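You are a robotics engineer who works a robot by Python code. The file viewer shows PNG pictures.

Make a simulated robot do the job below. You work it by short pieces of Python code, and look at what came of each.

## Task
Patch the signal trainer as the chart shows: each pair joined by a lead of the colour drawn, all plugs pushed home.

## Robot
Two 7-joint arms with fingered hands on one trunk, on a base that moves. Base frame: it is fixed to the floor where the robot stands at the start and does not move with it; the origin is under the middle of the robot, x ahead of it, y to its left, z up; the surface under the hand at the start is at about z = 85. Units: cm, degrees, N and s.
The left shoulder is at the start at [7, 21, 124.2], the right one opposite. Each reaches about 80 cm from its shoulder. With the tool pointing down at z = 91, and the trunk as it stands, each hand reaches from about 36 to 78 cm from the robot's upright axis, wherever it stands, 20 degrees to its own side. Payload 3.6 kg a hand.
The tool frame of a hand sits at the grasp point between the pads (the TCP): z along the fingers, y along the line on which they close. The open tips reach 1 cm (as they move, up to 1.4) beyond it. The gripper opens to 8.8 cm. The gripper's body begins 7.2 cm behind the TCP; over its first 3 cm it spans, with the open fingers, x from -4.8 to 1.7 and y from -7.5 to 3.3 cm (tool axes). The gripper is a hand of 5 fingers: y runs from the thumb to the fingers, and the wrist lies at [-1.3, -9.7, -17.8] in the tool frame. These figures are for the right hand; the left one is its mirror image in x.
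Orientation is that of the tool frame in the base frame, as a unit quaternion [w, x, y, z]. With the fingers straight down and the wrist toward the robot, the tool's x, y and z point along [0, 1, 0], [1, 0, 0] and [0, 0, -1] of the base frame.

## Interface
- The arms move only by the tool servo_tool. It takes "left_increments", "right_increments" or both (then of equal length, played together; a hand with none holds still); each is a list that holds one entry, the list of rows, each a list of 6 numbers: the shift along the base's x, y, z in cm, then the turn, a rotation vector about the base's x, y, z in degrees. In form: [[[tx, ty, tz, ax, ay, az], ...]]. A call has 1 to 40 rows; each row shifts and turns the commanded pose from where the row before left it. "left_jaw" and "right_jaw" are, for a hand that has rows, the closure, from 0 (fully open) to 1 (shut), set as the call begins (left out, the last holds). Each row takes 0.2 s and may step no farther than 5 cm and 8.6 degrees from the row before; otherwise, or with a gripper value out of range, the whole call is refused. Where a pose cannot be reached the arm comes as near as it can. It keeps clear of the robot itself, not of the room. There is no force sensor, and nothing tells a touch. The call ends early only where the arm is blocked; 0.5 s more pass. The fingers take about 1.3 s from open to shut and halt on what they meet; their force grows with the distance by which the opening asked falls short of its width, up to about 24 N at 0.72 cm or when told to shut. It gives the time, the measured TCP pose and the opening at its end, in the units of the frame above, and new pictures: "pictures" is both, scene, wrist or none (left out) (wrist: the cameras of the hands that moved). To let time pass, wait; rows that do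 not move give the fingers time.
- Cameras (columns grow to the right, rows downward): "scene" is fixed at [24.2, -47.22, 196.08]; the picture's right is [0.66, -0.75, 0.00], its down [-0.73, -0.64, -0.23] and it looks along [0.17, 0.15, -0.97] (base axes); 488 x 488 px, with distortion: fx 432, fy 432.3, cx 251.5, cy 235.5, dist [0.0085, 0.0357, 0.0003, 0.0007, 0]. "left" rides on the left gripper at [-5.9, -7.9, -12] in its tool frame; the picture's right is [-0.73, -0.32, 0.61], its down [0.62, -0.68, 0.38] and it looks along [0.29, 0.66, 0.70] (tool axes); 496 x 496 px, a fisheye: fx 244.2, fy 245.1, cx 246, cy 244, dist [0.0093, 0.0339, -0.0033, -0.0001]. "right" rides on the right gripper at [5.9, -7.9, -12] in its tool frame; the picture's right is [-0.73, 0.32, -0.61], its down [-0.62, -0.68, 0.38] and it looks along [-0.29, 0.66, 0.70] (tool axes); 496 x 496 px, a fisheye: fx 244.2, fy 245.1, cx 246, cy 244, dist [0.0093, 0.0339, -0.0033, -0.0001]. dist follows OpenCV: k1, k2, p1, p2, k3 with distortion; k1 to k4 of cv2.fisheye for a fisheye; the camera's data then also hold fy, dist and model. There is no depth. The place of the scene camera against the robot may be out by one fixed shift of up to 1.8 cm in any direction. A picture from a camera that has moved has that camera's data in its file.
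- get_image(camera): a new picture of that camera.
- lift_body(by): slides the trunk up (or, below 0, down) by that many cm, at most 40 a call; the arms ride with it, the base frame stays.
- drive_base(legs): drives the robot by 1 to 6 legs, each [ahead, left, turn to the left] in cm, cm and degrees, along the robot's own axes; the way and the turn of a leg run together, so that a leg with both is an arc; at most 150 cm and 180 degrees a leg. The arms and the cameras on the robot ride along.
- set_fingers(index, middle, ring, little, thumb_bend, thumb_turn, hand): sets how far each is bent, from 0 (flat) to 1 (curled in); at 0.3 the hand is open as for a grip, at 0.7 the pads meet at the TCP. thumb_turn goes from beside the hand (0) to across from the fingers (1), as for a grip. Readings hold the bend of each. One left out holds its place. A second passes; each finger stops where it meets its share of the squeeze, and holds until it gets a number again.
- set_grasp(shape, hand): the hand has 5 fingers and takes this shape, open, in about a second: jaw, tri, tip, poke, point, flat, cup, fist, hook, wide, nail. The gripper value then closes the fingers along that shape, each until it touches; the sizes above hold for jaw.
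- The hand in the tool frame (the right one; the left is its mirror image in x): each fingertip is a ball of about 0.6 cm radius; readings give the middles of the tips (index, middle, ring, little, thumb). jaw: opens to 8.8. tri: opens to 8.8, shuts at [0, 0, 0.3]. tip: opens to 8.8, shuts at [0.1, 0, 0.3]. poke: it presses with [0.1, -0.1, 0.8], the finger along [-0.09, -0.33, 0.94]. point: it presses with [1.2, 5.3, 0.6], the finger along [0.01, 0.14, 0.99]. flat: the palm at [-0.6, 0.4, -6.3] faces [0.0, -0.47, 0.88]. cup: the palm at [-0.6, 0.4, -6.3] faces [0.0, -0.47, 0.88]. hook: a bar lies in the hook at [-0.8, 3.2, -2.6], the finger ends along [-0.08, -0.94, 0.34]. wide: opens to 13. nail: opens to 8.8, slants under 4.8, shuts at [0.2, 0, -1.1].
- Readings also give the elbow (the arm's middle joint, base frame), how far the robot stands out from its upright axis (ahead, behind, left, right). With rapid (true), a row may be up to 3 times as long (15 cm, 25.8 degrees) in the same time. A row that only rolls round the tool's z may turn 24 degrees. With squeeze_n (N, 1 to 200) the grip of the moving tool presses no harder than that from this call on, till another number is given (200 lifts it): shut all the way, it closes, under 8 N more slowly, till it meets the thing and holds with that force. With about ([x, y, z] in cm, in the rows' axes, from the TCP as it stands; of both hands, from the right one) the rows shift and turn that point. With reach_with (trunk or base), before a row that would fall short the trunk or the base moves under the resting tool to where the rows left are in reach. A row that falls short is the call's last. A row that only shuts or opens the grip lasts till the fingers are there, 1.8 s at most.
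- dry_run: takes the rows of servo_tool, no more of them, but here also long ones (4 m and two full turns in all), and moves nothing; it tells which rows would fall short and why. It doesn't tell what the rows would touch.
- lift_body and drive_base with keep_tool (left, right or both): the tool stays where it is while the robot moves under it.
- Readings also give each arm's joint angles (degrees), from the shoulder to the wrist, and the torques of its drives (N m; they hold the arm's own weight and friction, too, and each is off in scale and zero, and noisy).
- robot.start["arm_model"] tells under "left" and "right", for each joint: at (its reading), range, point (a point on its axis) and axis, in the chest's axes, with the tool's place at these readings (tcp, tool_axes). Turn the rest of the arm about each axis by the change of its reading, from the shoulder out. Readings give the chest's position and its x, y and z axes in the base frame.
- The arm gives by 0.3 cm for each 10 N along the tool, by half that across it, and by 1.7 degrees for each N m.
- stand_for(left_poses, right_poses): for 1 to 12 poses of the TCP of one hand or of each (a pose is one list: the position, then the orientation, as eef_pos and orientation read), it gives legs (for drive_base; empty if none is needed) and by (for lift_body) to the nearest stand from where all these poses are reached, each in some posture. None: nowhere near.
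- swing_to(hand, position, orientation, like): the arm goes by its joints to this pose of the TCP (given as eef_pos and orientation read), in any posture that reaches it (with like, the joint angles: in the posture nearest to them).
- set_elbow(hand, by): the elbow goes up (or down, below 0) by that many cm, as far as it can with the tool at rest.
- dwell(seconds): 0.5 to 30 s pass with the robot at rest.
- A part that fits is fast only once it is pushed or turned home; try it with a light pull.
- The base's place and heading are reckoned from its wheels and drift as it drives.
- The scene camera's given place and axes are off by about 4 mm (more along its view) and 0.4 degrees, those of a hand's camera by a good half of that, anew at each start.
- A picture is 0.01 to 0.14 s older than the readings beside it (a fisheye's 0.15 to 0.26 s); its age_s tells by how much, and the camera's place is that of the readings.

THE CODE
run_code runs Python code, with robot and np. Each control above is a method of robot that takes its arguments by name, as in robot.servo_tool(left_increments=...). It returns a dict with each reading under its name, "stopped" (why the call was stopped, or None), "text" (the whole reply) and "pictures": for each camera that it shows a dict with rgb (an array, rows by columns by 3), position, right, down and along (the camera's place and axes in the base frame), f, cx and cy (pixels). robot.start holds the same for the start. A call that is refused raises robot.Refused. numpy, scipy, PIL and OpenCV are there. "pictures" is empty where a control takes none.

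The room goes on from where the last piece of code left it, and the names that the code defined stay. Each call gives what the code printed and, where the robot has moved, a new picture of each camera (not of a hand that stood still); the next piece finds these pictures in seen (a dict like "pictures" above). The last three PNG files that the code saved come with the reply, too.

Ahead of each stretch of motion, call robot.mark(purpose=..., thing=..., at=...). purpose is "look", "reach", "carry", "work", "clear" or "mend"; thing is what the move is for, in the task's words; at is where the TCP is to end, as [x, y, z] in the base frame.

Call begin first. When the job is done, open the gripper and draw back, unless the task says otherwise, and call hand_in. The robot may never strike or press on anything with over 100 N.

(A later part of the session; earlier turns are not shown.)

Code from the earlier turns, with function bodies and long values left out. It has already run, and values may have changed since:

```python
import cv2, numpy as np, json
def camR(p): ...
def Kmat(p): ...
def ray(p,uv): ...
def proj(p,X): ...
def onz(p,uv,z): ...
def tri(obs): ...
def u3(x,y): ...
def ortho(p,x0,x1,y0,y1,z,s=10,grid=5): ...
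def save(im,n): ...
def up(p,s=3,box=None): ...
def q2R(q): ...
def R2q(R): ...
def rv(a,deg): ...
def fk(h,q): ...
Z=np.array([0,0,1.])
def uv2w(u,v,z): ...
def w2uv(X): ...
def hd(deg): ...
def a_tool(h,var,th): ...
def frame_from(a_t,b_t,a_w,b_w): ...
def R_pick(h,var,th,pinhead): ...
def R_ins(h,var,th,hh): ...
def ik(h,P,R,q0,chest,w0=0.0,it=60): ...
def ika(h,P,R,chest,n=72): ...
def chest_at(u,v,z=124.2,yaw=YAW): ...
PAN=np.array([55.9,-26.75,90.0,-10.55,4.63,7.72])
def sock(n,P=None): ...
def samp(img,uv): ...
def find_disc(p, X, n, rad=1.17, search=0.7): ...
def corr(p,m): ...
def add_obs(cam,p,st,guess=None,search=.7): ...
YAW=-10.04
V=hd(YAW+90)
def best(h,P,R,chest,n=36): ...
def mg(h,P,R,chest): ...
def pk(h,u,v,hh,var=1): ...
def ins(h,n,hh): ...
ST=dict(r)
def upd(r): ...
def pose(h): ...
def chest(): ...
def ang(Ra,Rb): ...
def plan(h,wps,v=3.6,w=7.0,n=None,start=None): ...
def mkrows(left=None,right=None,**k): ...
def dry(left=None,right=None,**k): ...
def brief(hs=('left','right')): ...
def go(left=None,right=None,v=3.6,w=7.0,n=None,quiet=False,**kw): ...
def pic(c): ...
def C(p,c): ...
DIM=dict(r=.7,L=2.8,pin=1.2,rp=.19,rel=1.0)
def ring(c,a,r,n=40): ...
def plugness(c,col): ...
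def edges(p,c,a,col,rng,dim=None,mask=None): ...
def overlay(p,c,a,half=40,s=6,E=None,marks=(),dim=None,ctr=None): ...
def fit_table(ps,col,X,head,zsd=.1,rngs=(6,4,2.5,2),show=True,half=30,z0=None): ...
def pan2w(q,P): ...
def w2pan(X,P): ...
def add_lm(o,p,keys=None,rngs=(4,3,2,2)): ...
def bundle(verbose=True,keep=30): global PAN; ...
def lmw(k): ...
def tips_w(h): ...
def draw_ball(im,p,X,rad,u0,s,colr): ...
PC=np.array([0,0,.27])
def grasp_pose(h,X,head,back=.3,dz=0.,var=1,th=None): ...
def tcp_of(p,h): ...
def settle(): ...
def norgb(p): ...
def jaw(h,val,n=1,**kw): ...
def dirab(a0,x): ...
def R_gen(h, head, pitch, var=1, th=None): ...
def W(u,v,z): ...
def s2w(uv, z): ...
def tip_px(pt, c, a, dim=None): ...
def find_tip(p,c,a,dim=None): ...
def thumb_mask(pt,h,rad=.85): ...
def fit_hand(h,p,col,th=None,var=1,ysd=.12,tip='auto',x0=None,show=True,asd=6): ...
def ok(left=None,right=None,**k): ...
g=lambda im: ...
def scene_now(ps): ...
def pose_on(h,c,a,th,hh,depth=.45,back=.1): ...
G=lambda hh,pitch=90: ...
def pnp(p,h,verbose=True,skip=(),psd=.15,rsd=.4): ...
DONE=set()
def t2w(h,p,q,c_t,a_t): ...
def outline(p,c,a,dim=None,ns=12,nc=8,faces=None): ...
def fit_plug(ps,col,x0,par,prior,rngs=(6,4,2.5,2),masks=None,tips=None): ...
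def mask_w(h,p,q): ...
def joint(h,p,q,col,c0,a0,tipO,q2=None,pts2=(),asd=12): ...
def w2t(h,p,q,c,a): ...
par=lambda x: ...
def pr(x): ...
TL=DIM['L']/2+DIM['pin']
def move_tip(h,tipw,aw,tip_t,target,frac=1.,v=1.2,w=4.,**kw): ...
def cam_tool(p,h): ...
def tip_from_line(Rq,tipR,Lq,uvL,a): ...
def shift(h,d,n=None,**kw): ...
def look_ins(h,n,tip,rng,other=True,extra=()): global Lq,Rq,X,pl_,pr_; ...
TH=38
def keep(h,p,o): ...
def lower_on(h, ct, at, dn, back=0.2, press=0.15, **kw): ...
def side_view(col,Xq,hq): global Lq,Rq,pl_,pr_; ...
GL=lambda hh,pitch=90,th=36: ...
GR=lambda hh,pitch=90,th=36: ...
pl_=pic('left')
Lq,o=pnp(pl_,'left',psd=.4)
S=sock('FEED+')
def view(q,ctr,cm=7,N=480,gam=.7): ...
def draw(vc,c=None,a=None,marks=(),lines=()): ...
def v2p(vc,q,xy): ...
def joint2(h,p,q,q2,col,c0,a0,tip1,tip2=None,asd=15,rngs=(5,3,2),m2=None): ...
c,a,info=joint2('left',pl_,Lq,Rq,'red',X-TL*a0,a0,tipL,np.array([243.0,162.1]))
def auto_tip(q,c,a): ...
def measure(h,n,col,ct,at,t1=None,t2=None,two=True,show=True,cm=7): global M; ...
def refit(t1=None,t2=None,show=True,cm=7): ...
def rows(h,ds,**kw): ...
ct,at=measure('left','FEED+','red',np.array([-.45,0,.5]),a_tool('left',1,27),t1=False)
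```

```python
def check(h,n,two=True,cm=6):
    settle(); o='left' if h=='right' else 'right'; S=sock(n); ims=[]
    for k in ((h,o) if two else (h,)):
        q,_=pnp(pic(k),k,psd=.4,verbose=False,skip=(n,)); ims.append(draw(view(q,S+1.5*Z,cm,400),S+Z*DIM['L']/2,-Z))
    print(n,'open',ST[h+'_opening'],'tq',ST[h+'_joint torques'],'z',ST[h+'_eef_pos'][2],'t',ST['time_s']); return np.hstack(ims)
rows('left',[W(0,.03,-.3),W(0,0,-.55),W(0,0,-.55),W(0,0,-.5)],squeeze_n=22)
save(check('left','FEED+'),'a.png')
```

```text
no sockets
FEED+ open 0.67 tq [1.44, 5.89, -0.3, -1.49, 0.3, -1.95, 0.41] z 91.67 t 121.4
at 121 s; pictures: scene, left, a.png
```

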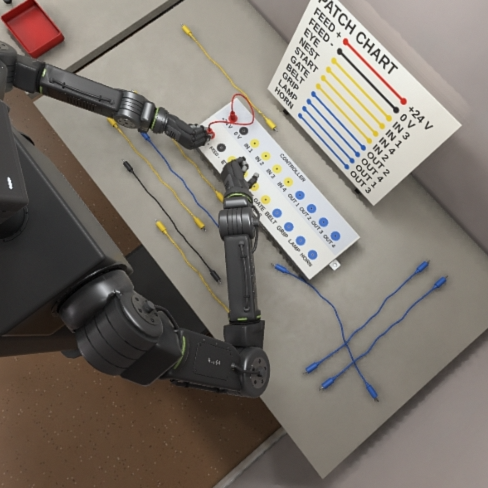

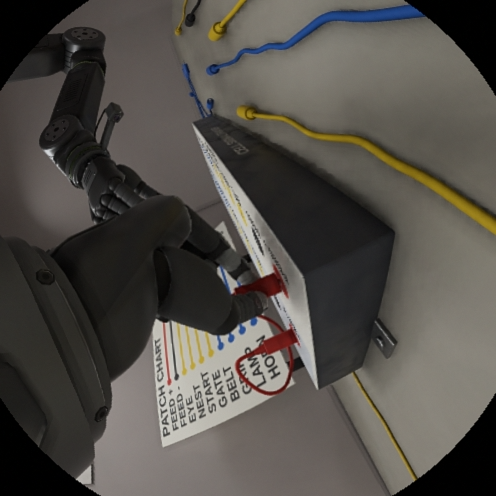

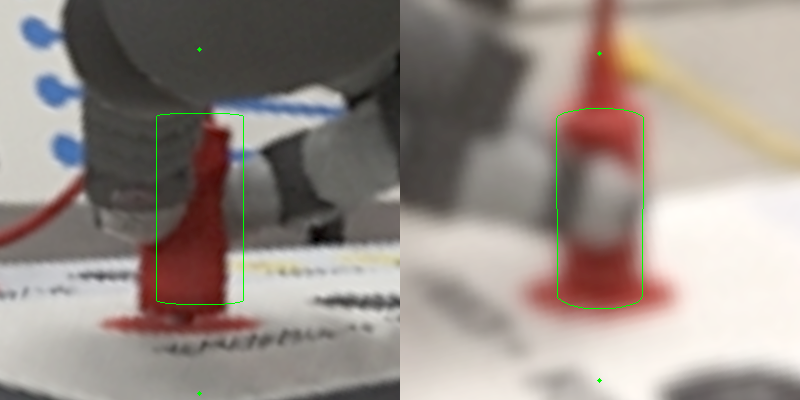

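```python
rows('left',[W(0,0,-.35)],squeeze_n=24)
save(check('left','FEED+'),'a.png')
```

```text
no sockets
FEED+ open 0.63 tq [0.84, 5.68, -0.73, -1.76, 0.23, -2.04, 0.34] z 91.34 t 122.1
at 122 s; pictures: scene, a.png
```

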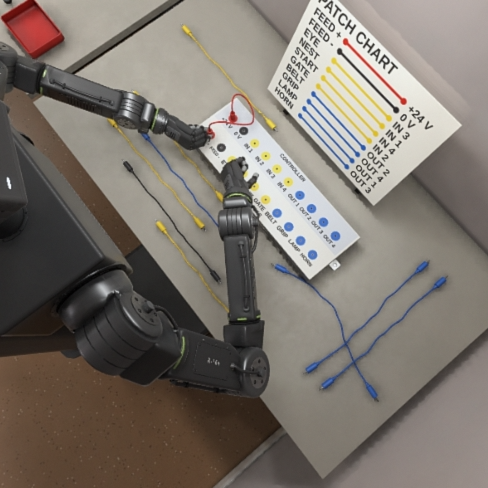

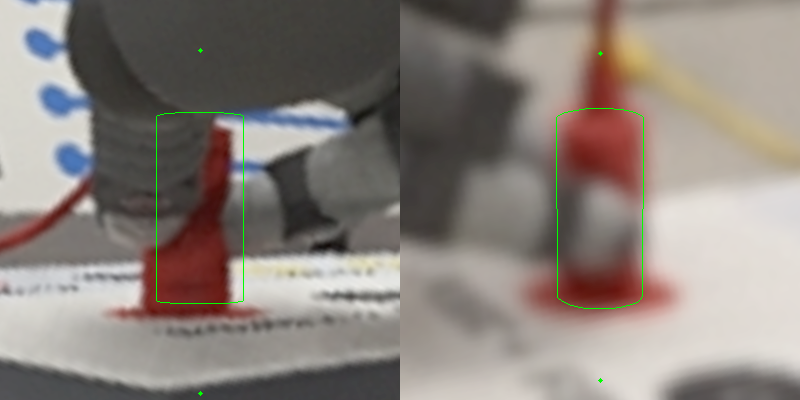

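```python
rows('left',[W(0,0,.6),W(0,0,.55),W(0,0,.45)],squeeze_n=5)
save(check('left','FEED+'),'a.png')
```

```text
no sockets
FEED+ open 0.66 tq [9.4, 5.99, 7.8, 5.39, -0.29, 2.13, -0.15] z 92.12 t 123.3
at 123 s; pictures: scene, left, a.png
```

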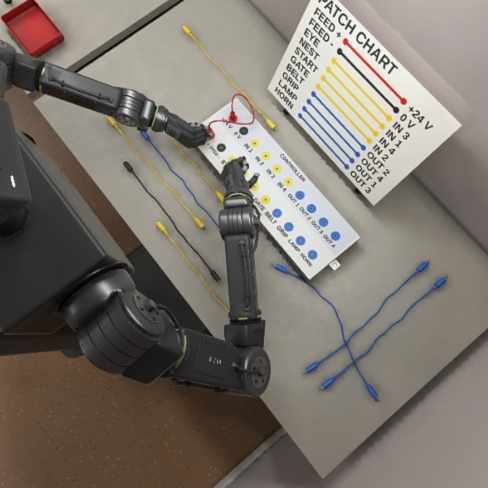

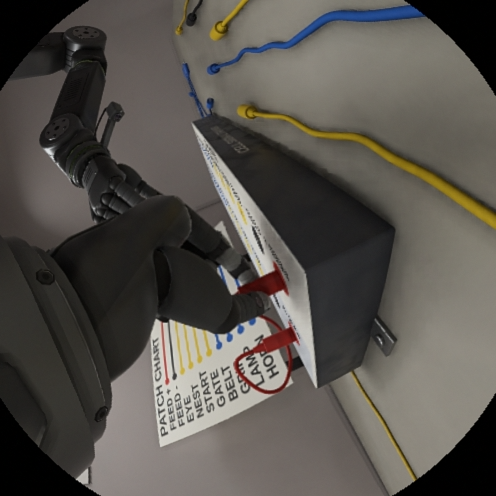

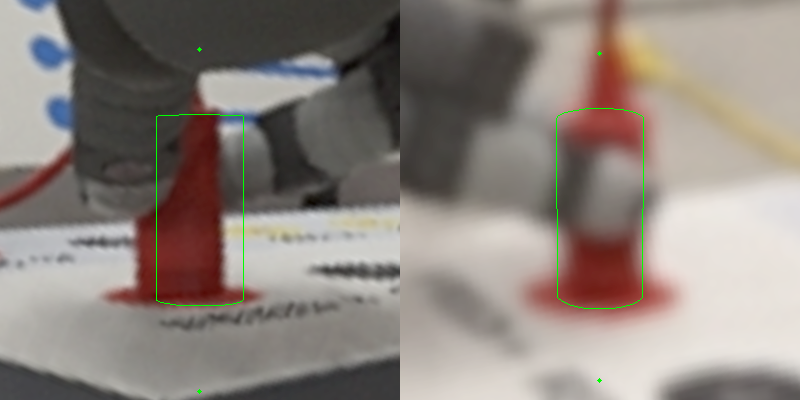

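```python
DONE.add('FEED+'); ZPL=PAN[2]-5.0+DIM['r']
def back_off(h,d=3.5,upz=2.2):
    P,R=pose(h); hz=R[:,2]*[1,1,0]; hz/=np.linalg.norm(hz); return (P-d*hz+upz*Z,R)
def scene_plug(col,u,v,head,z=None,show=False):
    Sc=scene_now(pic('scene')); z=z or ZPL; return fit_table([Sc],col,W(u,v,z),head+YAW,zsd=.02,show=show,rngs=(4,3,2,2),half=20)
XK=lmw('Kr'); XK[2]=ZPL; hK=PAN[3]-90
Pg,Rg=grasp_pose('left',XK,hK,back=.2)
pl1=[back_off('left'),(W(44,-4,101),R_gen('left',-135,45,th=TH)),(W(35,-21,95),Rg),(Pg+1.7*Z,Rg)]
pr1=[(W(61,-30,101),GR(0)),(W(62,-32,100),GR(0))]
print(ok(left=pl1,right=pr1[1:]))
print(ok(left=pl1[:2],right=pr1[1:]))
```

```text
left hand would fall short: row 21, 22, 23 (row 21: joint 6, 7 at its end (1 is at the shoulder); short by 0.4 cm and 1.0 degrees; another posture of the arm reaches the last pose; with reach_with the robot looks for a place from which the rows are in reach)
left hand would fall short: row 8, 9, 10, 11, 12 (row 8: joint 4 at its end (1 is at the shoulder); short by 1.1 cm and 7.0 degrees; another posture of the arm reaches the last pose; with reach_with the robot looks for a place from which the rows are in reach)
at 123 s; pictures: scene
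```

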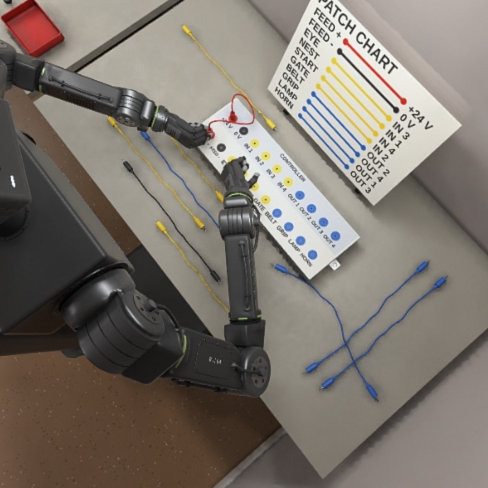

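```python
brief()
def sols(h,P,R,ch=None,k=2):
    o=ika(h,P,R,ch or chest(),36)
    if o is None: return None
    o=o[(o[:,1]<95)&(o[:,11]>98)&(o[:,0]<140)]; out=[]
    for s in (o[o[:,5]<0],o[o[:,5]>0]):
        if len(s): out.append(np.round(s[np.argmax(s[:,7])][[0,1,2,3,4,5,6,7]]).astype(int).tolist())
    return out
cp,cR=chest()
for dz in (0,7):
    ch=(cp+[0,0,dz],cR); print('dz',dz)
    for nm,h,P,R in (('Kr','left',Pg,Rg),('F-','left',sock('FEED-')+2*Z,GL(25)),('Kl','right',W(33.7,13,86),R_gen('right',90,0)),('Kl130','right',W(35,12,86),R_gen('right',130,0)),('0V','right',sock('0V')+2*Z,GR(40,th=40)),('Y2l','right',W(47.8,28.5,86),R_gen('right',90,0)),('Y2r','left',W(48,-9.5,86),R_gen('left',-90,0)),('Y3l','right',W(38,26.6,86),R_gen('right',90,0)),('Y4l','right',W(31,-6,86),R_gen('right',90,0)),('GATE','left',sock('GATE')+2*Z,GL(20)),('IN4','right',sock('IN4')+2*Z,GR(20))):
        print(nm,sols(h,P,R,ch))
```

```text
left uvz [55.91  4.62 92.12] open 0.66 q [15.1, 56.8, -58.9, 110.1, 41.7, -1.7, -71.7] elbow [ 24.37  36.42 113.72]
right uvz [ 56.19 -12.03  97.67] open 2.89 q [14.5, 36.3, -48.2, 120.4, 27.2, -38.2, -57.4] elbow [ 25.99 -46.7  106.77]
dz 0
Kr [[-10, 8, -68, 104, -36, -49, 91, 31], [-10, 8, -68, 104, 144, 49, -89, 20]]
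F- [[-15, 6, -22, 117, -7, -39, -58, 27], [36, 42, -87, 117, 155, 60, -160, 9]]
Kl [[0, 1, -78, 94, -37, -55, 102, 24], [-7, -1, -71, 94, 141, 50, -85, 22]]
Kl130 [[27, 10, -87, 94, 19, -35, 62, 33], [0, 1, -56, 94, -155, 47, -160, 9]]
0V [[52, 19, -80, 71, 109, -33, -129, 42], [58, 19, -90, 71, -58, 28, 46, 42]]
Y2l [[33, -43, -90, 16, -19, -30, 127, -20], [33, -43, -90, 16, 161, 30, -53, -20]]
Y2r [[-12, 14, -31, 109, 13, -41, 44, 35], [68, 26, -135, 109, 158, 53, -15, 6]]
Y3l [[17, -26, -88, 54, -30, -51, 119, -3], [17, -26, -88, 54, 150, 51, -61, -3]]
Y4l [[8, 38, -92, 121, -40, -56, 122, 23], [8, 38, -92, 121, 140, 56, -58, 23]]
GATE [[15, 5, -64, 97, -31, -55, -12, 26], [3, -3, -50, 97, 147, 47, 151, 17]]
IN4 [[31, 43, -59, 92, 99, -26, -123, 49], [50, 48, -87, 92, -50, 12, 38, 52]]
dz 7
Kr [[4, 10, -84, 88, -41, -48, 119, 33], [-9, 7, -67, 88, 136, 38, -77, 28]]
F- [[-7, 19, -37, 103, -27, -31, -22, 41], [32, 37, -89, 103, 145, 53, -151, 19]]
Kl [[6, 0, -86, 78, -41, -49, 121, 23], [6, 0, -86, 78, 139, 49, -59, 23]]
Kl130 [[24, 6, -89, 77, 20, -22, 58, 29], [12, 4, -72, 77, -150, 28, -149, 14]]
0V [[35, 6, -53, 54, 93, -47, -144, 28], [52, 12, -91, 54, -41, 30, 23, 35]]
Y2l None
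Y2r [[6, 28, -59, 94, -9, -26, 89, 50], [53, 26, -125, 94, 149, 45, -17, 15]]
Y3l None
Y4l [[-2, 33, -81, 105, -48, -42, 125, 39], [-2, 33, -81, 105, 132, 42, -55, 32]]
GATE [[20, 6, -73, 82, -38, -49, 7, 29], [-2, -8, -43, 82, 137, 31, 155, 15]]
IN4 [[14, 24, -30, 77, 88, -43, -141, 31], [36, 39, -74, 77, -46, 19, 22, 62]]
at 123 s; pictures: none, as the robot has not moved
```

```python
def fkw(h,q):
    cp,cR=chest(); p,R,pts,_=fk(h,q); return cp+cR@p,cR@R
def q_for(h,P,R,ref,wm=2.0):
    o=ika(h,P,R,chest(),72)
    if o is None: return None
    o=o[(o[:,7]>0)&(o[:,1]<95)&(o[:,11]>98)]
    if not len(o): return None
    cost=np.linalg.norm((o[:,:7]-ref)*[1,1,.6,1,.5,.7,.4],axis=1)+wm*np.maximum(0,30-o[:,7])
    return o[np.argmin(cost),:7]
def blend(h,A,B,k=3,zmin=None,ref=None,verbose=False):
    qa=q_for(h,*A,np.array(ST[h+'_joint angles']) if ref is None else ref,wm=.3); qb=q_for(h,*B,qa)
    if verbose: print(h,np.round(qa),np.round(qb))
    ea=A[0]-fkw(h,qa)[0]; eb=B[0]-fkw(h,qb)[0]; out=[]
    for t in np.linspace(0,1,k+2)[1:-1]:
        P,R=fkw(h,qa+(qb-qa)*t); L=A[0]+(B[0]-A[0])*t; P=P+ea*(1-t)+eb*t; P=L+.5*(P-L)
        if zmin is not None: P[2]=max(P[2],zmin)
        out.append((P,R))
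    return [A]+out+[B]
A=back_off('left'); B=(Pg+6*Z+1.5*V,Rg)
pl1=blend('left',A,B,zmin=95,verbose=True)+[(Pg+1.7*Z,Rg)]
print([w2uv(p) for p,_ in pl1]); print(ok(left=pl1,right=pr1[1:]))
```

```text
left [  3.  59. -47. 119.  39.  -6. -71.] [-19.   6. -61. 118. -31. -54.  74.]
[array([52.47,  5.24, 94.32]), array([46.57, -2.29, 95.  ]), array([41.11, -9.76, 95.  ]), array([ 36.77, -17.01,  95.  ]), array([ 33.92, -23.55,  91.97]), array([ 33.92, -25.05,  87.67])]
every row is in reach
at 123 s; pictures: scene
```

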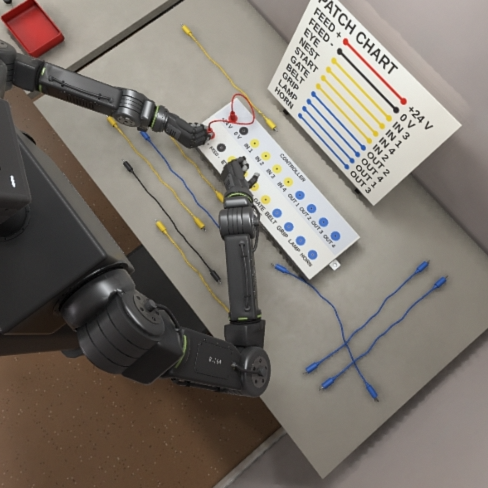

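```python
robot.mark(purpose='clear',thing='red plug in FEED+',at=[float(x) for x in A[0]])
jaw('left',.68)
robot.mark(purpose='reach',thing='black lead',at=[float(x) for x in Pg])
r=go(left=pl1,right=pr1[1:],v=4,w=8); settle()
def hover_fit(h,col,X,head,z=None,show=True):
    global HF
    p=pic(h); q=C(p,h); z=z or ZPL; pt=cam_tool(p,h); tm=thumb_mask_open(pt,h)
    x0=np.r_[X[:2],z,head]; par=lambda x:(x[:3],hd(x[3]),DIM); pr=lambda x:np.r_[(x[:2]-x0[:2])/1.,(x[2]-z)/.1,(x[3]-head)/15]
    x,info=fit_plug([q],col,x0,par,pr,rngs=(9,6,4,2.5),masks=[tm]); t=find_tip(q,x[:3],hd(x[3]))
    x,info=fit_plug([q],col,x,par,pr,rngs=(2.5,2),masks=[tm],tips=[t]); c,a=x[:3],hd(x[3])
    ct,at=w2t(h,p,q,c,a); dn=w2t(h,p,q,c,-Z)[1]; print('plug',w2uv(c),'head %.1f'%(x[3]-YAW),'tool',ct,'n',info['n'],'rms',info['rms'],'tq',ST[h+'_joint torques'])
    if show: save(g(overlay(q,c,a,45,5,info['E'][0])),'a.png')
    HF=(ct,at,dn); return HF
def thumb_mask_open(pt,h):
    s=1 if h=='right' else -1; op=ST[h+'_opening']/2+.55; out=[]
    for t,d in ((np.array([0,-op,.1]),[-.3*s,-1.6,-2.5]),):
        A=proj(pt,t); B=proj(pt,t+d); out.append((A,B,.85/np.linalg.norm(t-pt['position'])*pt['f']))
    def m(uv,X):
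        for A,B,rp in out:
            k=np.clip((uv-A)@(B-A)/((B-A)@(B-A)),0,3)
            if np.linalg.norm(uv-A-k*(B-A))<rp*(1+.5*k): return True
        return False
    return m
hover_fit('left','black',XK,hK);
```

```text
left open 2.87 tips [0.02, 1.99, 0.34] [0.03, -2.08, 0.24] bend [0.57, 0.93, 0.96, 0.97, 0.57, 1.0] None
left rows 21 err [ 0.26 -0.1   0.09] 0.32 open 2.87 q [-9.2, 9.3, -68.7, 108.1, -33.7, -52.7, 90.1]
right rows 21 err [-0.1   0.06  0.05] 0.2 open 2.89 q [25.7, 68.1, -52.6, 112.3, 72.0, -14.2, -77.8]
plug [ 33.97 -25.38  85.79] head -88.7 tool [ 0.99 -0.11  1.63] n 8 rms 0.14 tq [1.66, -4.7, 0.32, 4.87, -0.35, 0.66, -0.04]
at 132 s; pictures: scene, right, left, a.png
```

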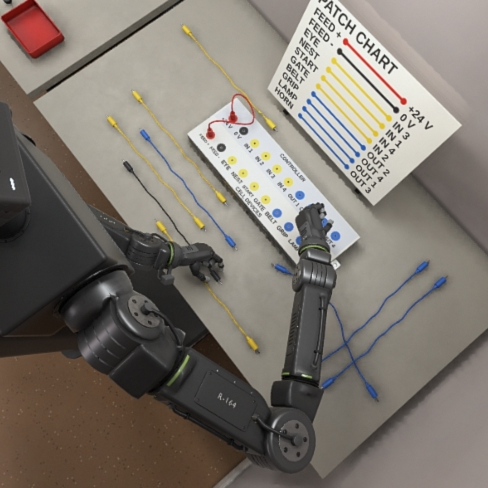

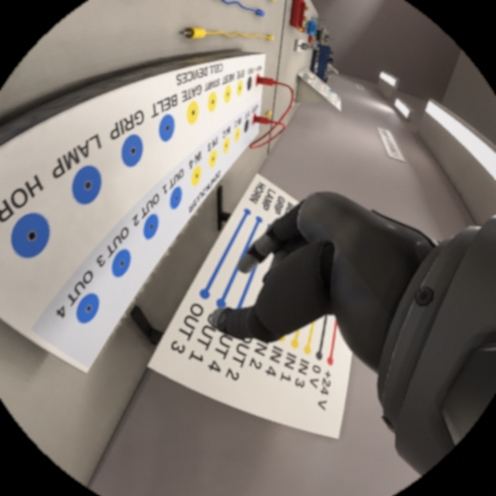

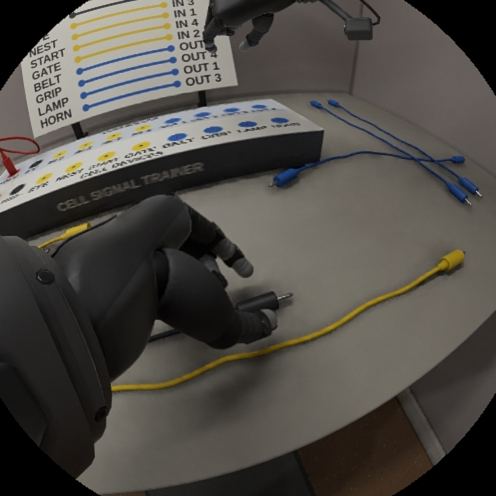

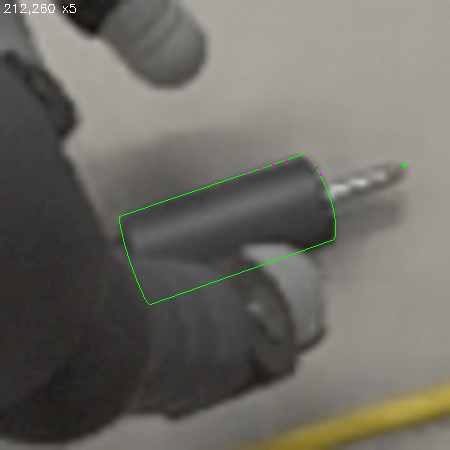

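```python
def plugness(c,col):
    R_,G_,B_=c[...,0],c[...,1],c[...,2]; m=c.max(-1)+12
    if col=='red': return (R_-np.maximum(G_,B_))/m/.7
    if col=='yellow': return (np.minimum(R_,G_*1.15)-B_)/m/.72
    if col=='blue': return (B_-R_)/m/.6
    return np.clip((105-c.mean(-1))/55,0,1)
def pick(h,col,thing,dest,sq=16,press=.18,back=.3):
    t0=np.array(ST[h+'_joint torques']); lower_on(h,*HF,back=back,press=press); settle(); print('dtq',np.array(ST[h+'_joint torques'])-t0)
    jaw(h,1.0,squeeze_n=sq); 
    robot.mark(purpose='carry',thing=thing,at=[float(x) for x in sock(dest)+[0,0,1.7]])
    shift(h,[0,0,1.6],n=2); settle(); p=pic(h); print('open',ST[h+'_opening'])
    ct,at,xt,im=fit_hand(h,p,col,show=False); save(g(im),'a.png'); return ct,at
ct,at=pick('left','black','black plug to FEED-','FEED-')
```

```text
left rows 4 err [-0.16 -0.15  0.16] 0.38 open 2.88 q [-9.9, 9.4, -68.1, 104.8, -35.5, -49.2, 92.2]
dtq [-1.35  1.52  0.29 -1.36  0.11 -0.34  0.04]
left open 1.47 tips [-0.01, 1.24, 0.42] [-0.03, -1.49, 0.2] bend [0.62, 0.93, 0.95, 0.96, 0.62, 1.0] None
open 0.86
in hand c [-0.14 -0.24  0.37] a [-0.77 -0.09  0.63] dang [-1.33 -5.22] n 16 rms 0.25 | ahead 0.20, outward -0.01, y -0.22 sd [0.04 0.06 0.1  0.97 0.71] tip [299.55 284.68]
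at 135 s; pictures: scene, left, a.png
```

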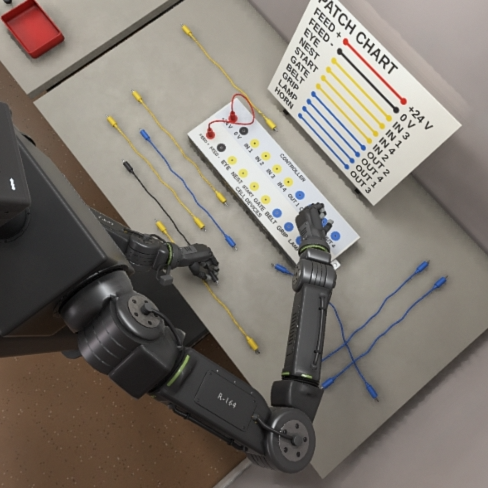

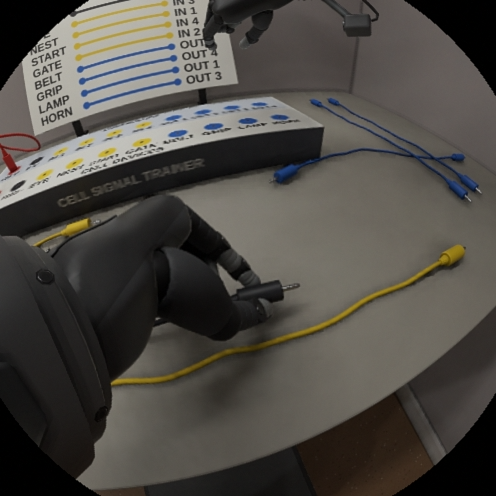

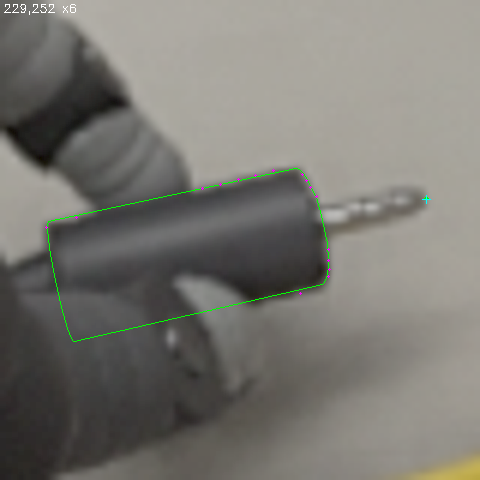

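```python
def hover_pose(h,n,hh,ct,at,th=None,up_=1.3):
    # pose that puts the pin's tip over the socket; the hand's dip is th, whatever the plug's pivot in the pinch
    R=R_gen(h,hh+180,90,th=th or TH); return sock(n)+up_*Z-R@(ct+TL*at),R
def carry_path(h,n,hh,ct,at,th=None,zmid=97,via=None):
    P,R=pose(h); B=hover_pose(h,n,hh,ct,at,th); A=(P+3*Z+.15*(B[0]-P)*[1,1,0],R)
    pth=blend(h,A,(B[0]+1.5*Z-1.0*hd(hh+YAW),B[1]),k=2,zmin=None,verbose=True)
    for i in (1,2): pth[i][0][2]=max(pth[i][0][2],zmid-(2 if i==1 else 0))
    return pth+[B]
pl1=carry_path('left','FEED-',22,ct,at); pr1=[(W(61,-15,98),GR(8))]
t=ok(left=pl1,right=pr1); print(t,[w2uv(p) for p,_ in pl1])
if 'every' in t:
    r=go(left=pl1,right=pr1,v=3.6,w=8)
    ct,at=measure('left','FEED-','black',ct,at)
```

```text
left [-11.  12. -61. 117. -24. -54.  79.] [  4.  31. -46. 125. -12. -53. -23.]
every row is in reach [array([ 37.08, -21.28,  90.46]), array([ 42.82, -14.55,  95.  ]), array([48.87, -7.67, 97.  ]), array([54.87, -1.  , 96.01]), array([55.8 , -0.63, 94.51])]
left rows 18 err [0.2  0.18 0.11] 0.73 open 0.91 q [36.9, 44.4, -84.3, 121.9, -17.9, -58.0, 14.4]
right rows 18 err [ 0.12 -0.06  0.19] 0.24 open 2.89 q [24.3, 41.1, -51.3, 112.8, 40.6, -32.3, -62.6]
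FEED- tip-socket [-0.2   0.    1.38] axis [-0.04 -0.03 -1.  ] tilt 3 | tool [-0.24 -0.24  0.34] [-0.81  0.01  0.58] n 20 rms 0.32 socks 12 13 open 0.91 tq [8.76, 2.04, 5.27, 3.44, -0.57, 0.37, 0.04] t 139.9
at 140 s; pictures: scene, right, left, a.png
```

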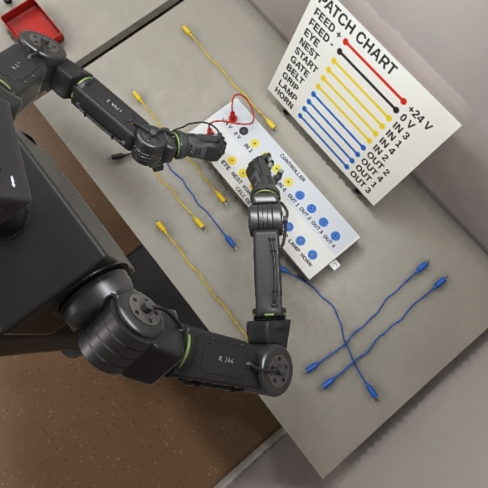

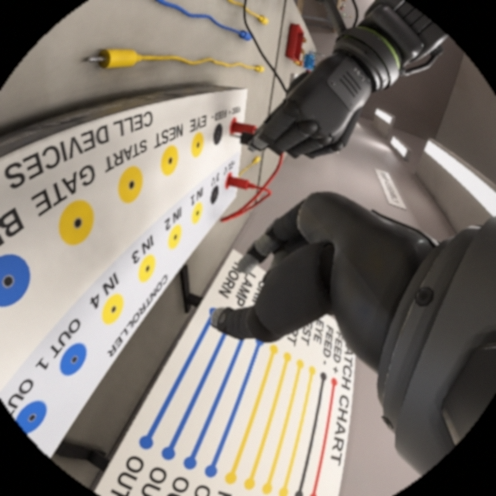

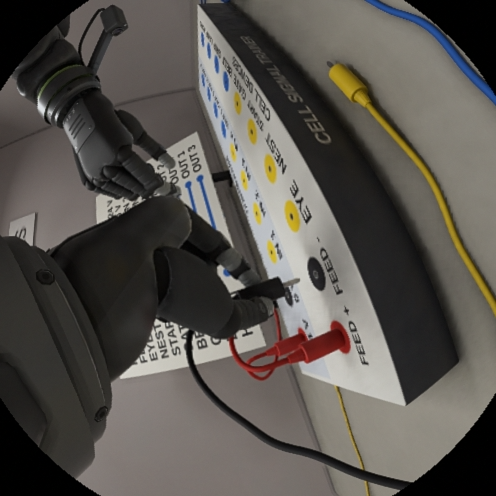

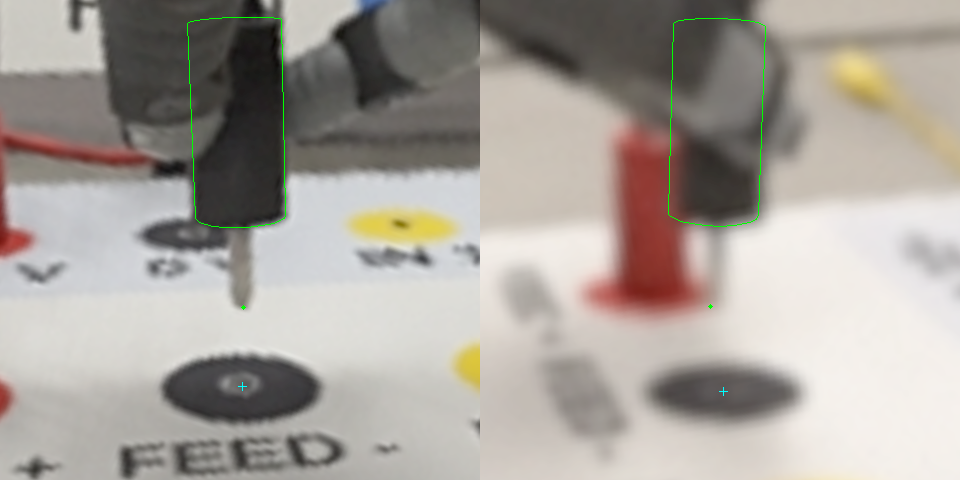

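```python
robot.mark(purpose='work',thing='black plug into FEED-',at=[float(x) for x in sock('FEED-')+[0,0,1.7]])
rows('left',[W(.12,0,-.55),W(0,0,-.55)])
ct,at=measure('left','FEED-','black',ct,at,t1=M['t1'],cm=5)
```

```text
FEED- tip-socket [-0.01 -0.18  0.41] axis [-0.04 -0.02 -1.  ] tilt 3 | tool [-0.25 -0.22  0.37] [-0.81  0.01  0.59] n 26 rms 0.3 socks 10 13 open 0.91 tq [9.27, 1.25, 5.02, 3.46, -0.66, 0.46, -0.05] t 140.7
at 141 s; pictures: scene, left, a.png
```

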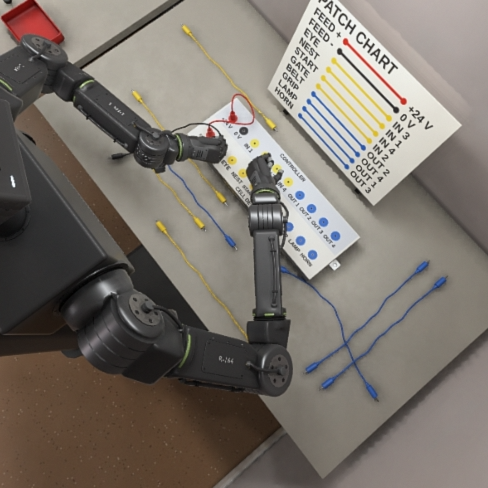

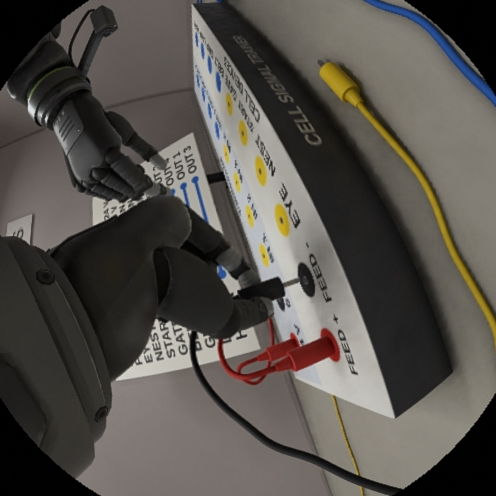

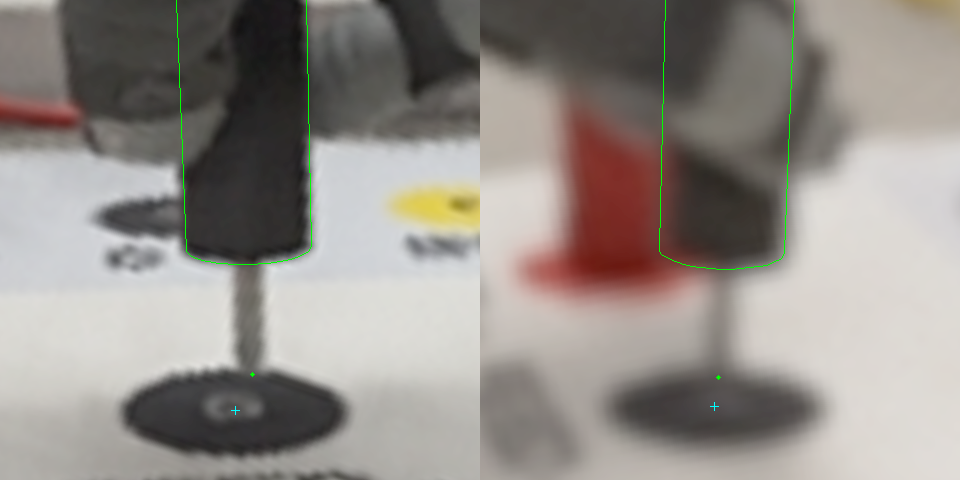

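```python
def enter(h,d=None,depth=.5):
    d=(M['S']-M['tip']) if d is None else d; dz=d[2]-depth
    rows(h,[np.r_[d[:2],min(0,d[2]+.25)],[0,0,0],[0,0,(dz-min(0,d[2]+.25))/2],[0,0,(dz-min(0,d[2]+.25))/2]])
enter('left',W(-.03,.18,-.41))
ct,at=measure('left','FEED-','black',ct,at,t1=M['t1'],cm=5)
```

```text
FEED- tip-socket [-0.29 -0.09 -0.64] axis [-0.15 -0.01 -0.99] tilt 9 | tool [-0.12 -0.16  0.48] [-0.87 -0.04  0.5 ] n 25 rms 0.51 socks 7 12 open 0.92 tq [7.3, 1.88, 4.15, 2.62, -0.18, 0.31, 0.05] t 142.0
at 142 s; pictures: scene, left, a.png
```

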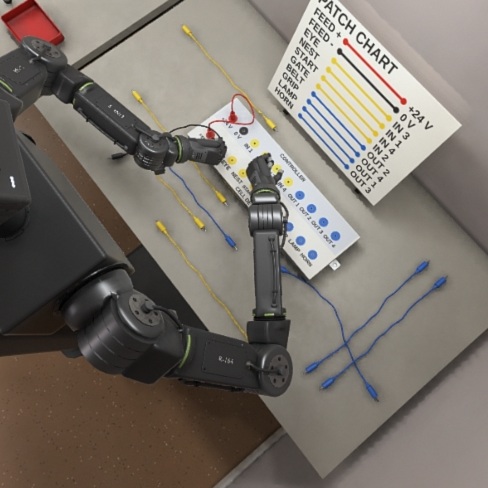

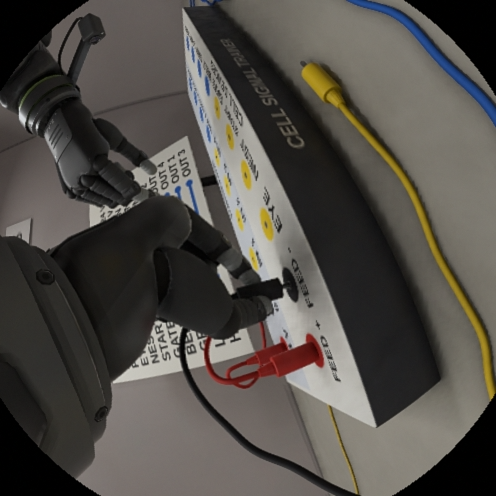

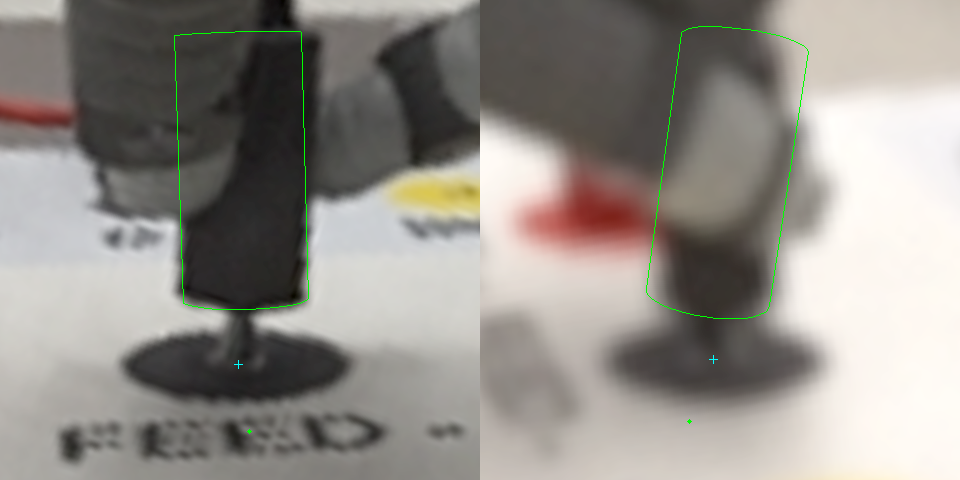

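```python
def push(h,total,lat=(0,0)):
    rows(h,[W(lat[0],lat[1],-.2)]+[W(0,0,-(total-.2)/3)]*3,squeeze_n=24)
push('left',1.9,(0,.1)); save(check('left','FEED-'),'a.png')
```

```text
FEED- open 0.79 tq [1.03, 2.46, -0.68, -1.9, 2.14, 0.56, 0.34] z 91.14 t 143.8
at 144 s; pictures: scene, left, a.png
```

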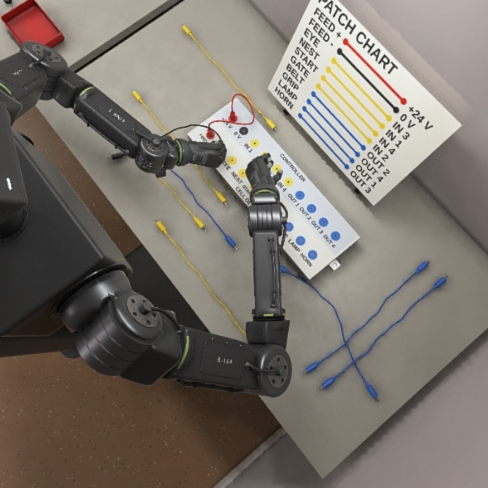

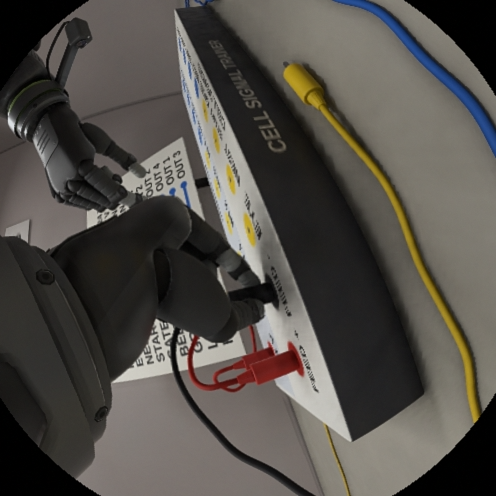

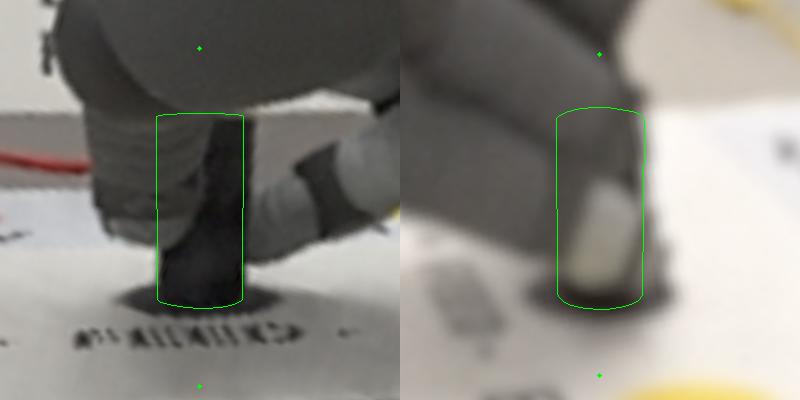

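```python
def pull(h,n,total=1.65,two=True):
    rows(h,[W(0,0,total*.4),W(0,0,total*.35),W(0,0,total*.25)],squeeze_n=5); return check(h,n,two)
save(pull('left','FEED-'),'a.png')
```

```text
FEED- open 0.89 tq [11.55, 2.19, 7.14, 5.37, -1.61, 0.11, -0.17] z 91.98 t 145.0
at 145 s; pictures: scene, left, a.png
```

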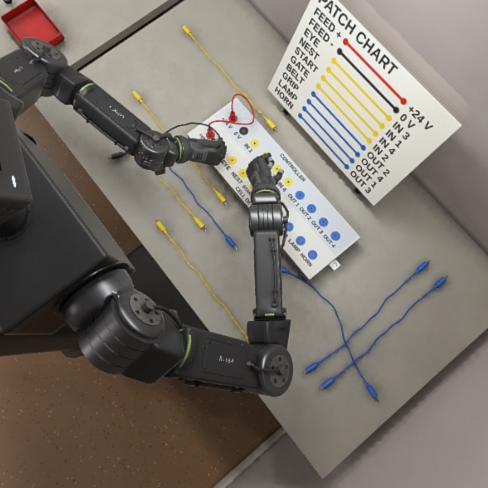

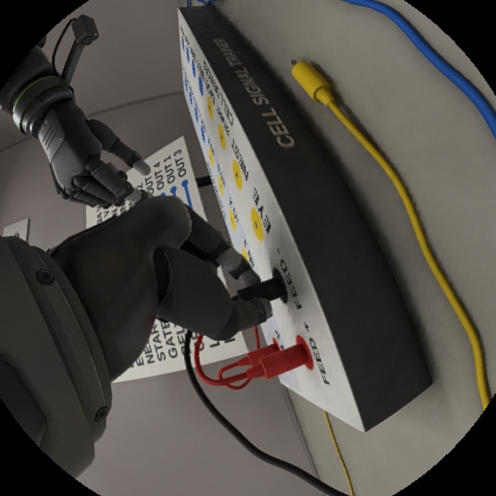

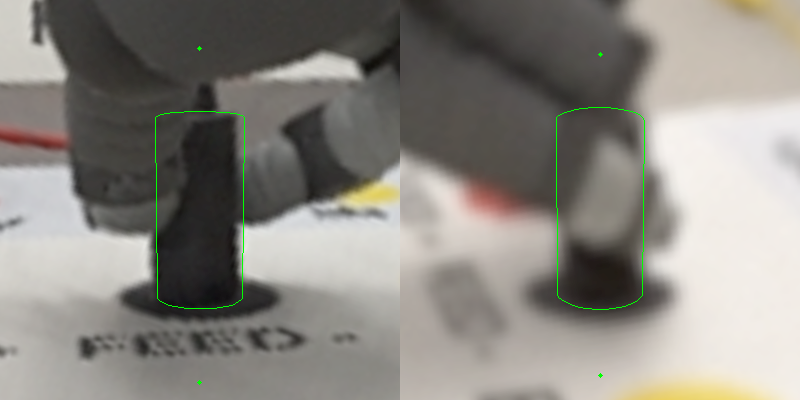

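```python
DONE.add('FEED-')
A=back_off('left',4,2.5); Bv=(W(61,19,97),GL(10,th=38))
pl1=[A,(W(52,0,104),GL(18,th=38)),(W(57,15,105),GL(12,th=38)),Bv]; t=ok(left=pl1); print(t)
if 'every' in t:
    robot.mark(purpose='clear',thing='black plug in FEED-',at=[float(x) for x in Bv[0]])
    jaw('left',.68); r=go(left=pl1,v=4,w=8); settle()
    ps=pic('scene'); save(ortho(scene_now(ps),22,80,-30,42,ZPL,12),'a.png')
```

```text
every row is in reach
left open 2.81 tips [0.0, 1.96, 0.44] [0.02, -2.08, 0.22] bend [0.56, 0.93, 0.95, 0.98, 0.56, 1.0] None
left rows 12 err [-0.01 -0.18  0.06] 0.35 open 2.81 q [38.4, 74.3, -74.2, 110.6, 1.6, -6.7, 1.0]
at 150 s; pictures: scene, left, a.png
```

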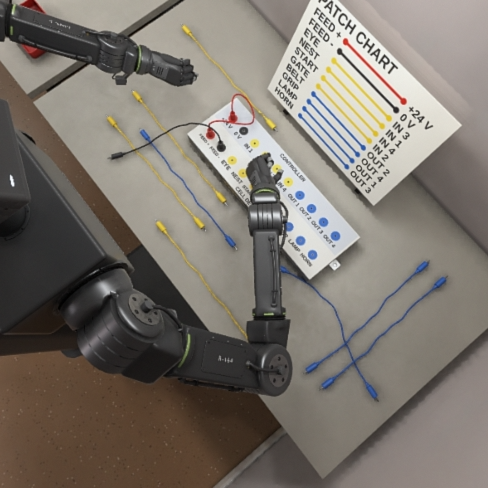

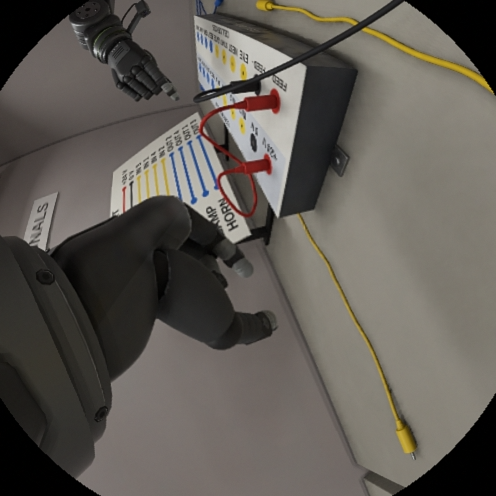

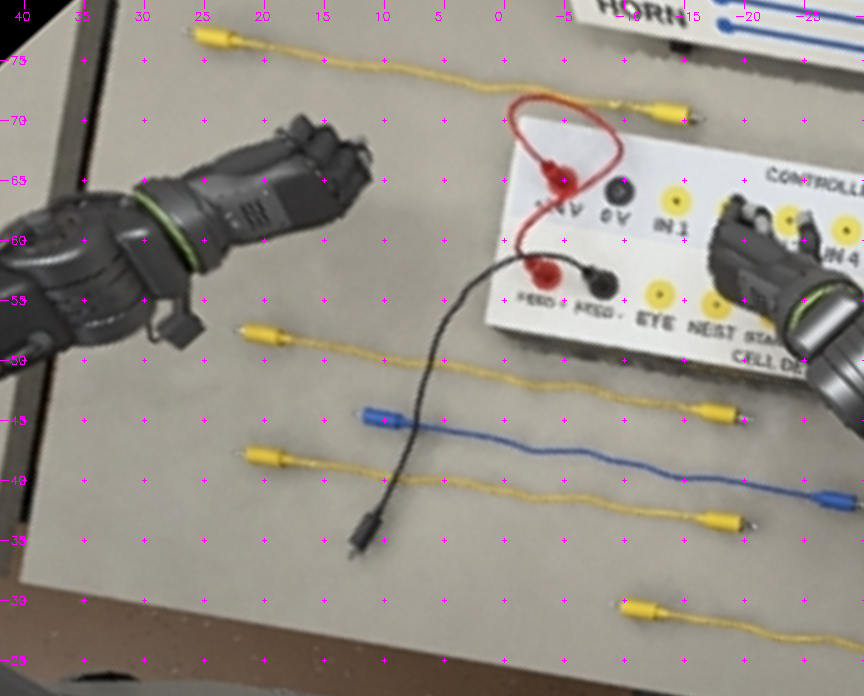

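```python
XK,hK=scene_plug('black',32.9,17.6,160)
def reach_path(h,X,head,A=None,zmin=96,k=3,hov=1.7):
    Pg,Rg=grasp_pose(h,X,head,back=.3); A=A or pose(h); B=(Pg+6*Z+.15*(A[0]-Pg)*[1,1,0]*min(1,10/np.linalg.norm(A[0]-Pg)),Rg)
    pth=blend(h,A,B,k=k,zmin=zmin,verbose=True)+[(Pg+hov*Z,Rg)]
    if np.linalg.norm(pth[0][0]-pose(h)[0])<.01: pth=pth[1:]
    return pth,Pg
pr1,Pg=reach_path('right',XK,hK,zmin=98); t=ok(right=pr1); print(t,[w2uv(p) for p,_ in pr1])
```

```text
plug uvz [33.02 17.6  85.76] head(table) 157.2 n 32 rms 0.23 sd [0.05 0.03 0.02 2.06]
right [ 26.  42. -54. 112.  40. -31. -61.] [ 34.  -2. -80.  84.  61. -48.  15.]
every row is in reach [array([55.27, -6.73, 98.  ]), array([48.68,  1.52, 98.  ]), array([41.6 ,  9.29, 98.  ]), array([34.39, 16.32, 91.97]), array([33.45, 17.42, 87.67])]
at 150 s; pictures: scene
```

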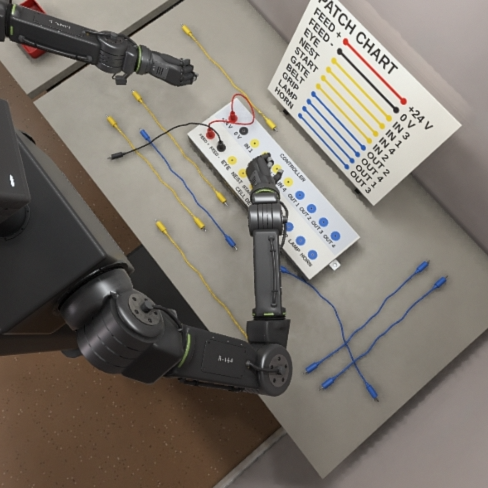

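```python
for i,P in enumerate((W(51,-9,98),W(42,0,96),W(36,10,94))): pr1[i]=(P,pr1[i][1])
t=ok(right=pr1); print(t)
if 'every' in t:
    robot.mark(purpose='reach',thing='black lead, second plug',at=[float(x) for x in Pg])
    r=go(right=pr1,v=4,w=8); settle(); hover_fit('right','black',XK,hK)
```

```text
every row is in reach
right rows 16 err [ 0.12 -0.27  0.05] 0.16 open 2.89 q [24.6, -6.6, -74.2, 75.5, 56.6, -48.8, 5.0]
plug [33.18 17.24 85.82] head 161.6 tool [-0.93 -0.37  1.71] n 12 rms 0.36 tq [6.64, -6.85, 2.19, 4.98, 0.36, 0.49, -0.05]
at 155 s; pictures: scene, right, a.png
```

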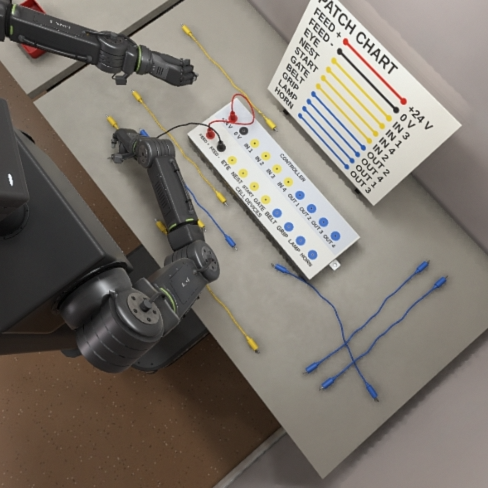

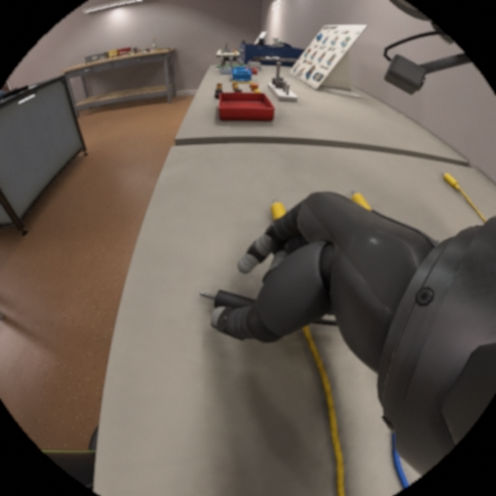

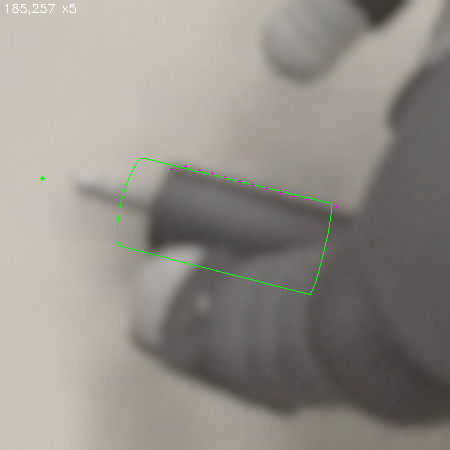

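```python
def hover_fit(h,col,X,head,z=None,show=True,tip=None):
    global HF,HFX
    p=pic(h); q=C(p,h); z=z or ZPL; pt=cam_tool(p,h); tm=thumb_mask_open(pt,h)
    if tip is not None: X=onz(q,tip,z)-TL*hd(head)
    x0=np.r_[X[:2],z,head]; par=lambda x:(x[:3],hd(x[3]),DIM); pr=lambda x:np.r_[(x[:2]-x0[:2])/1.,(x[2]-z)/.1,(x[3]-head)/10]
    x,info=fit_plug([q],col,x0,par,pr,rngs=(10,7,4,2.5) if tip is None else (4,3),masks=[tm],tips=[None if tip is None else np.array(tip)]); t=find_tip(q,x[:3],hd(x[3])) if tip is None else np.array(tip)
    x,info=fit_plug([q],col,x,par,pr,rngs=(2.5,2),masks=[tm],tips=[t]); c,a=x[:3],hd(x[3])
    ct,at=w2t(h,p,q,c,a); dn=w2t(h,p,q,c,-Z)[1]; print('plug',w2uv(c),'head %.1f'%(x[3]-YAW),'tool',ct,'n',info['n'],'rms',info['rms'],'tip',t)
    HFX=g(overlay(q,c,a,45,5,info['E'][0]))
    if show: save(HFX,'a.png')
    HF=(ct,at,dn); return HF
hover_fit('right','black',XK,hK,tip=(199.6,293.0));
```

```text
plug [33.62 17.18 85.71] head 160.2 tool [-1.34 -0.26  1.54] n 15 rms 0.13 tip [199.6 293. ]
at 155 s; pictures: a.png
```

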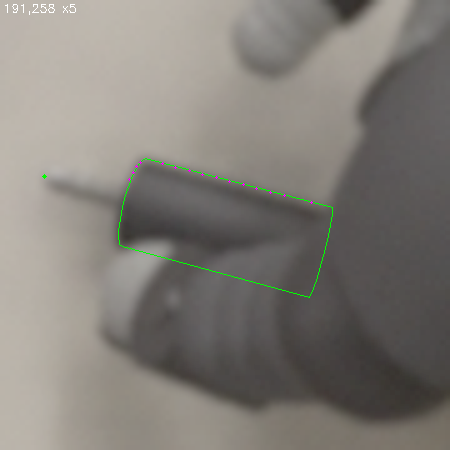

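```python
ct,at=pick('right','black','black plug to 0 V','0V')
```

```text
right rows 5 err [0.11 0.2  0.14] 0.54 open 3.2 q [31.2, -6.7, -82.0, 69.0, 69.5, -42.5, -1.1]
dtq [ 1.23  3.51 -0.05 -3.22 -0.83 -0.45 -0.15]
right open 1.9 tips [0.12, 1.82, 0.42] [0.11, -1.56, 0.3] bend [0.57, 0.93, 0.95, 0.96, 0.59, 1.0] None
open 0.65
in hand c [ 0.1  -0.21  1.15] a [ 0.74 -0.13  0.66] dang [ 3.94 -7.53] n 19 rms 0.53 | ahead 0.68, outward 0.59, y -0.12 sd [0.05 0.09 0.16 1.04 0.8 ] tip [185.63 283.26]
at 158 s; pictures: scene, right, a.png
```

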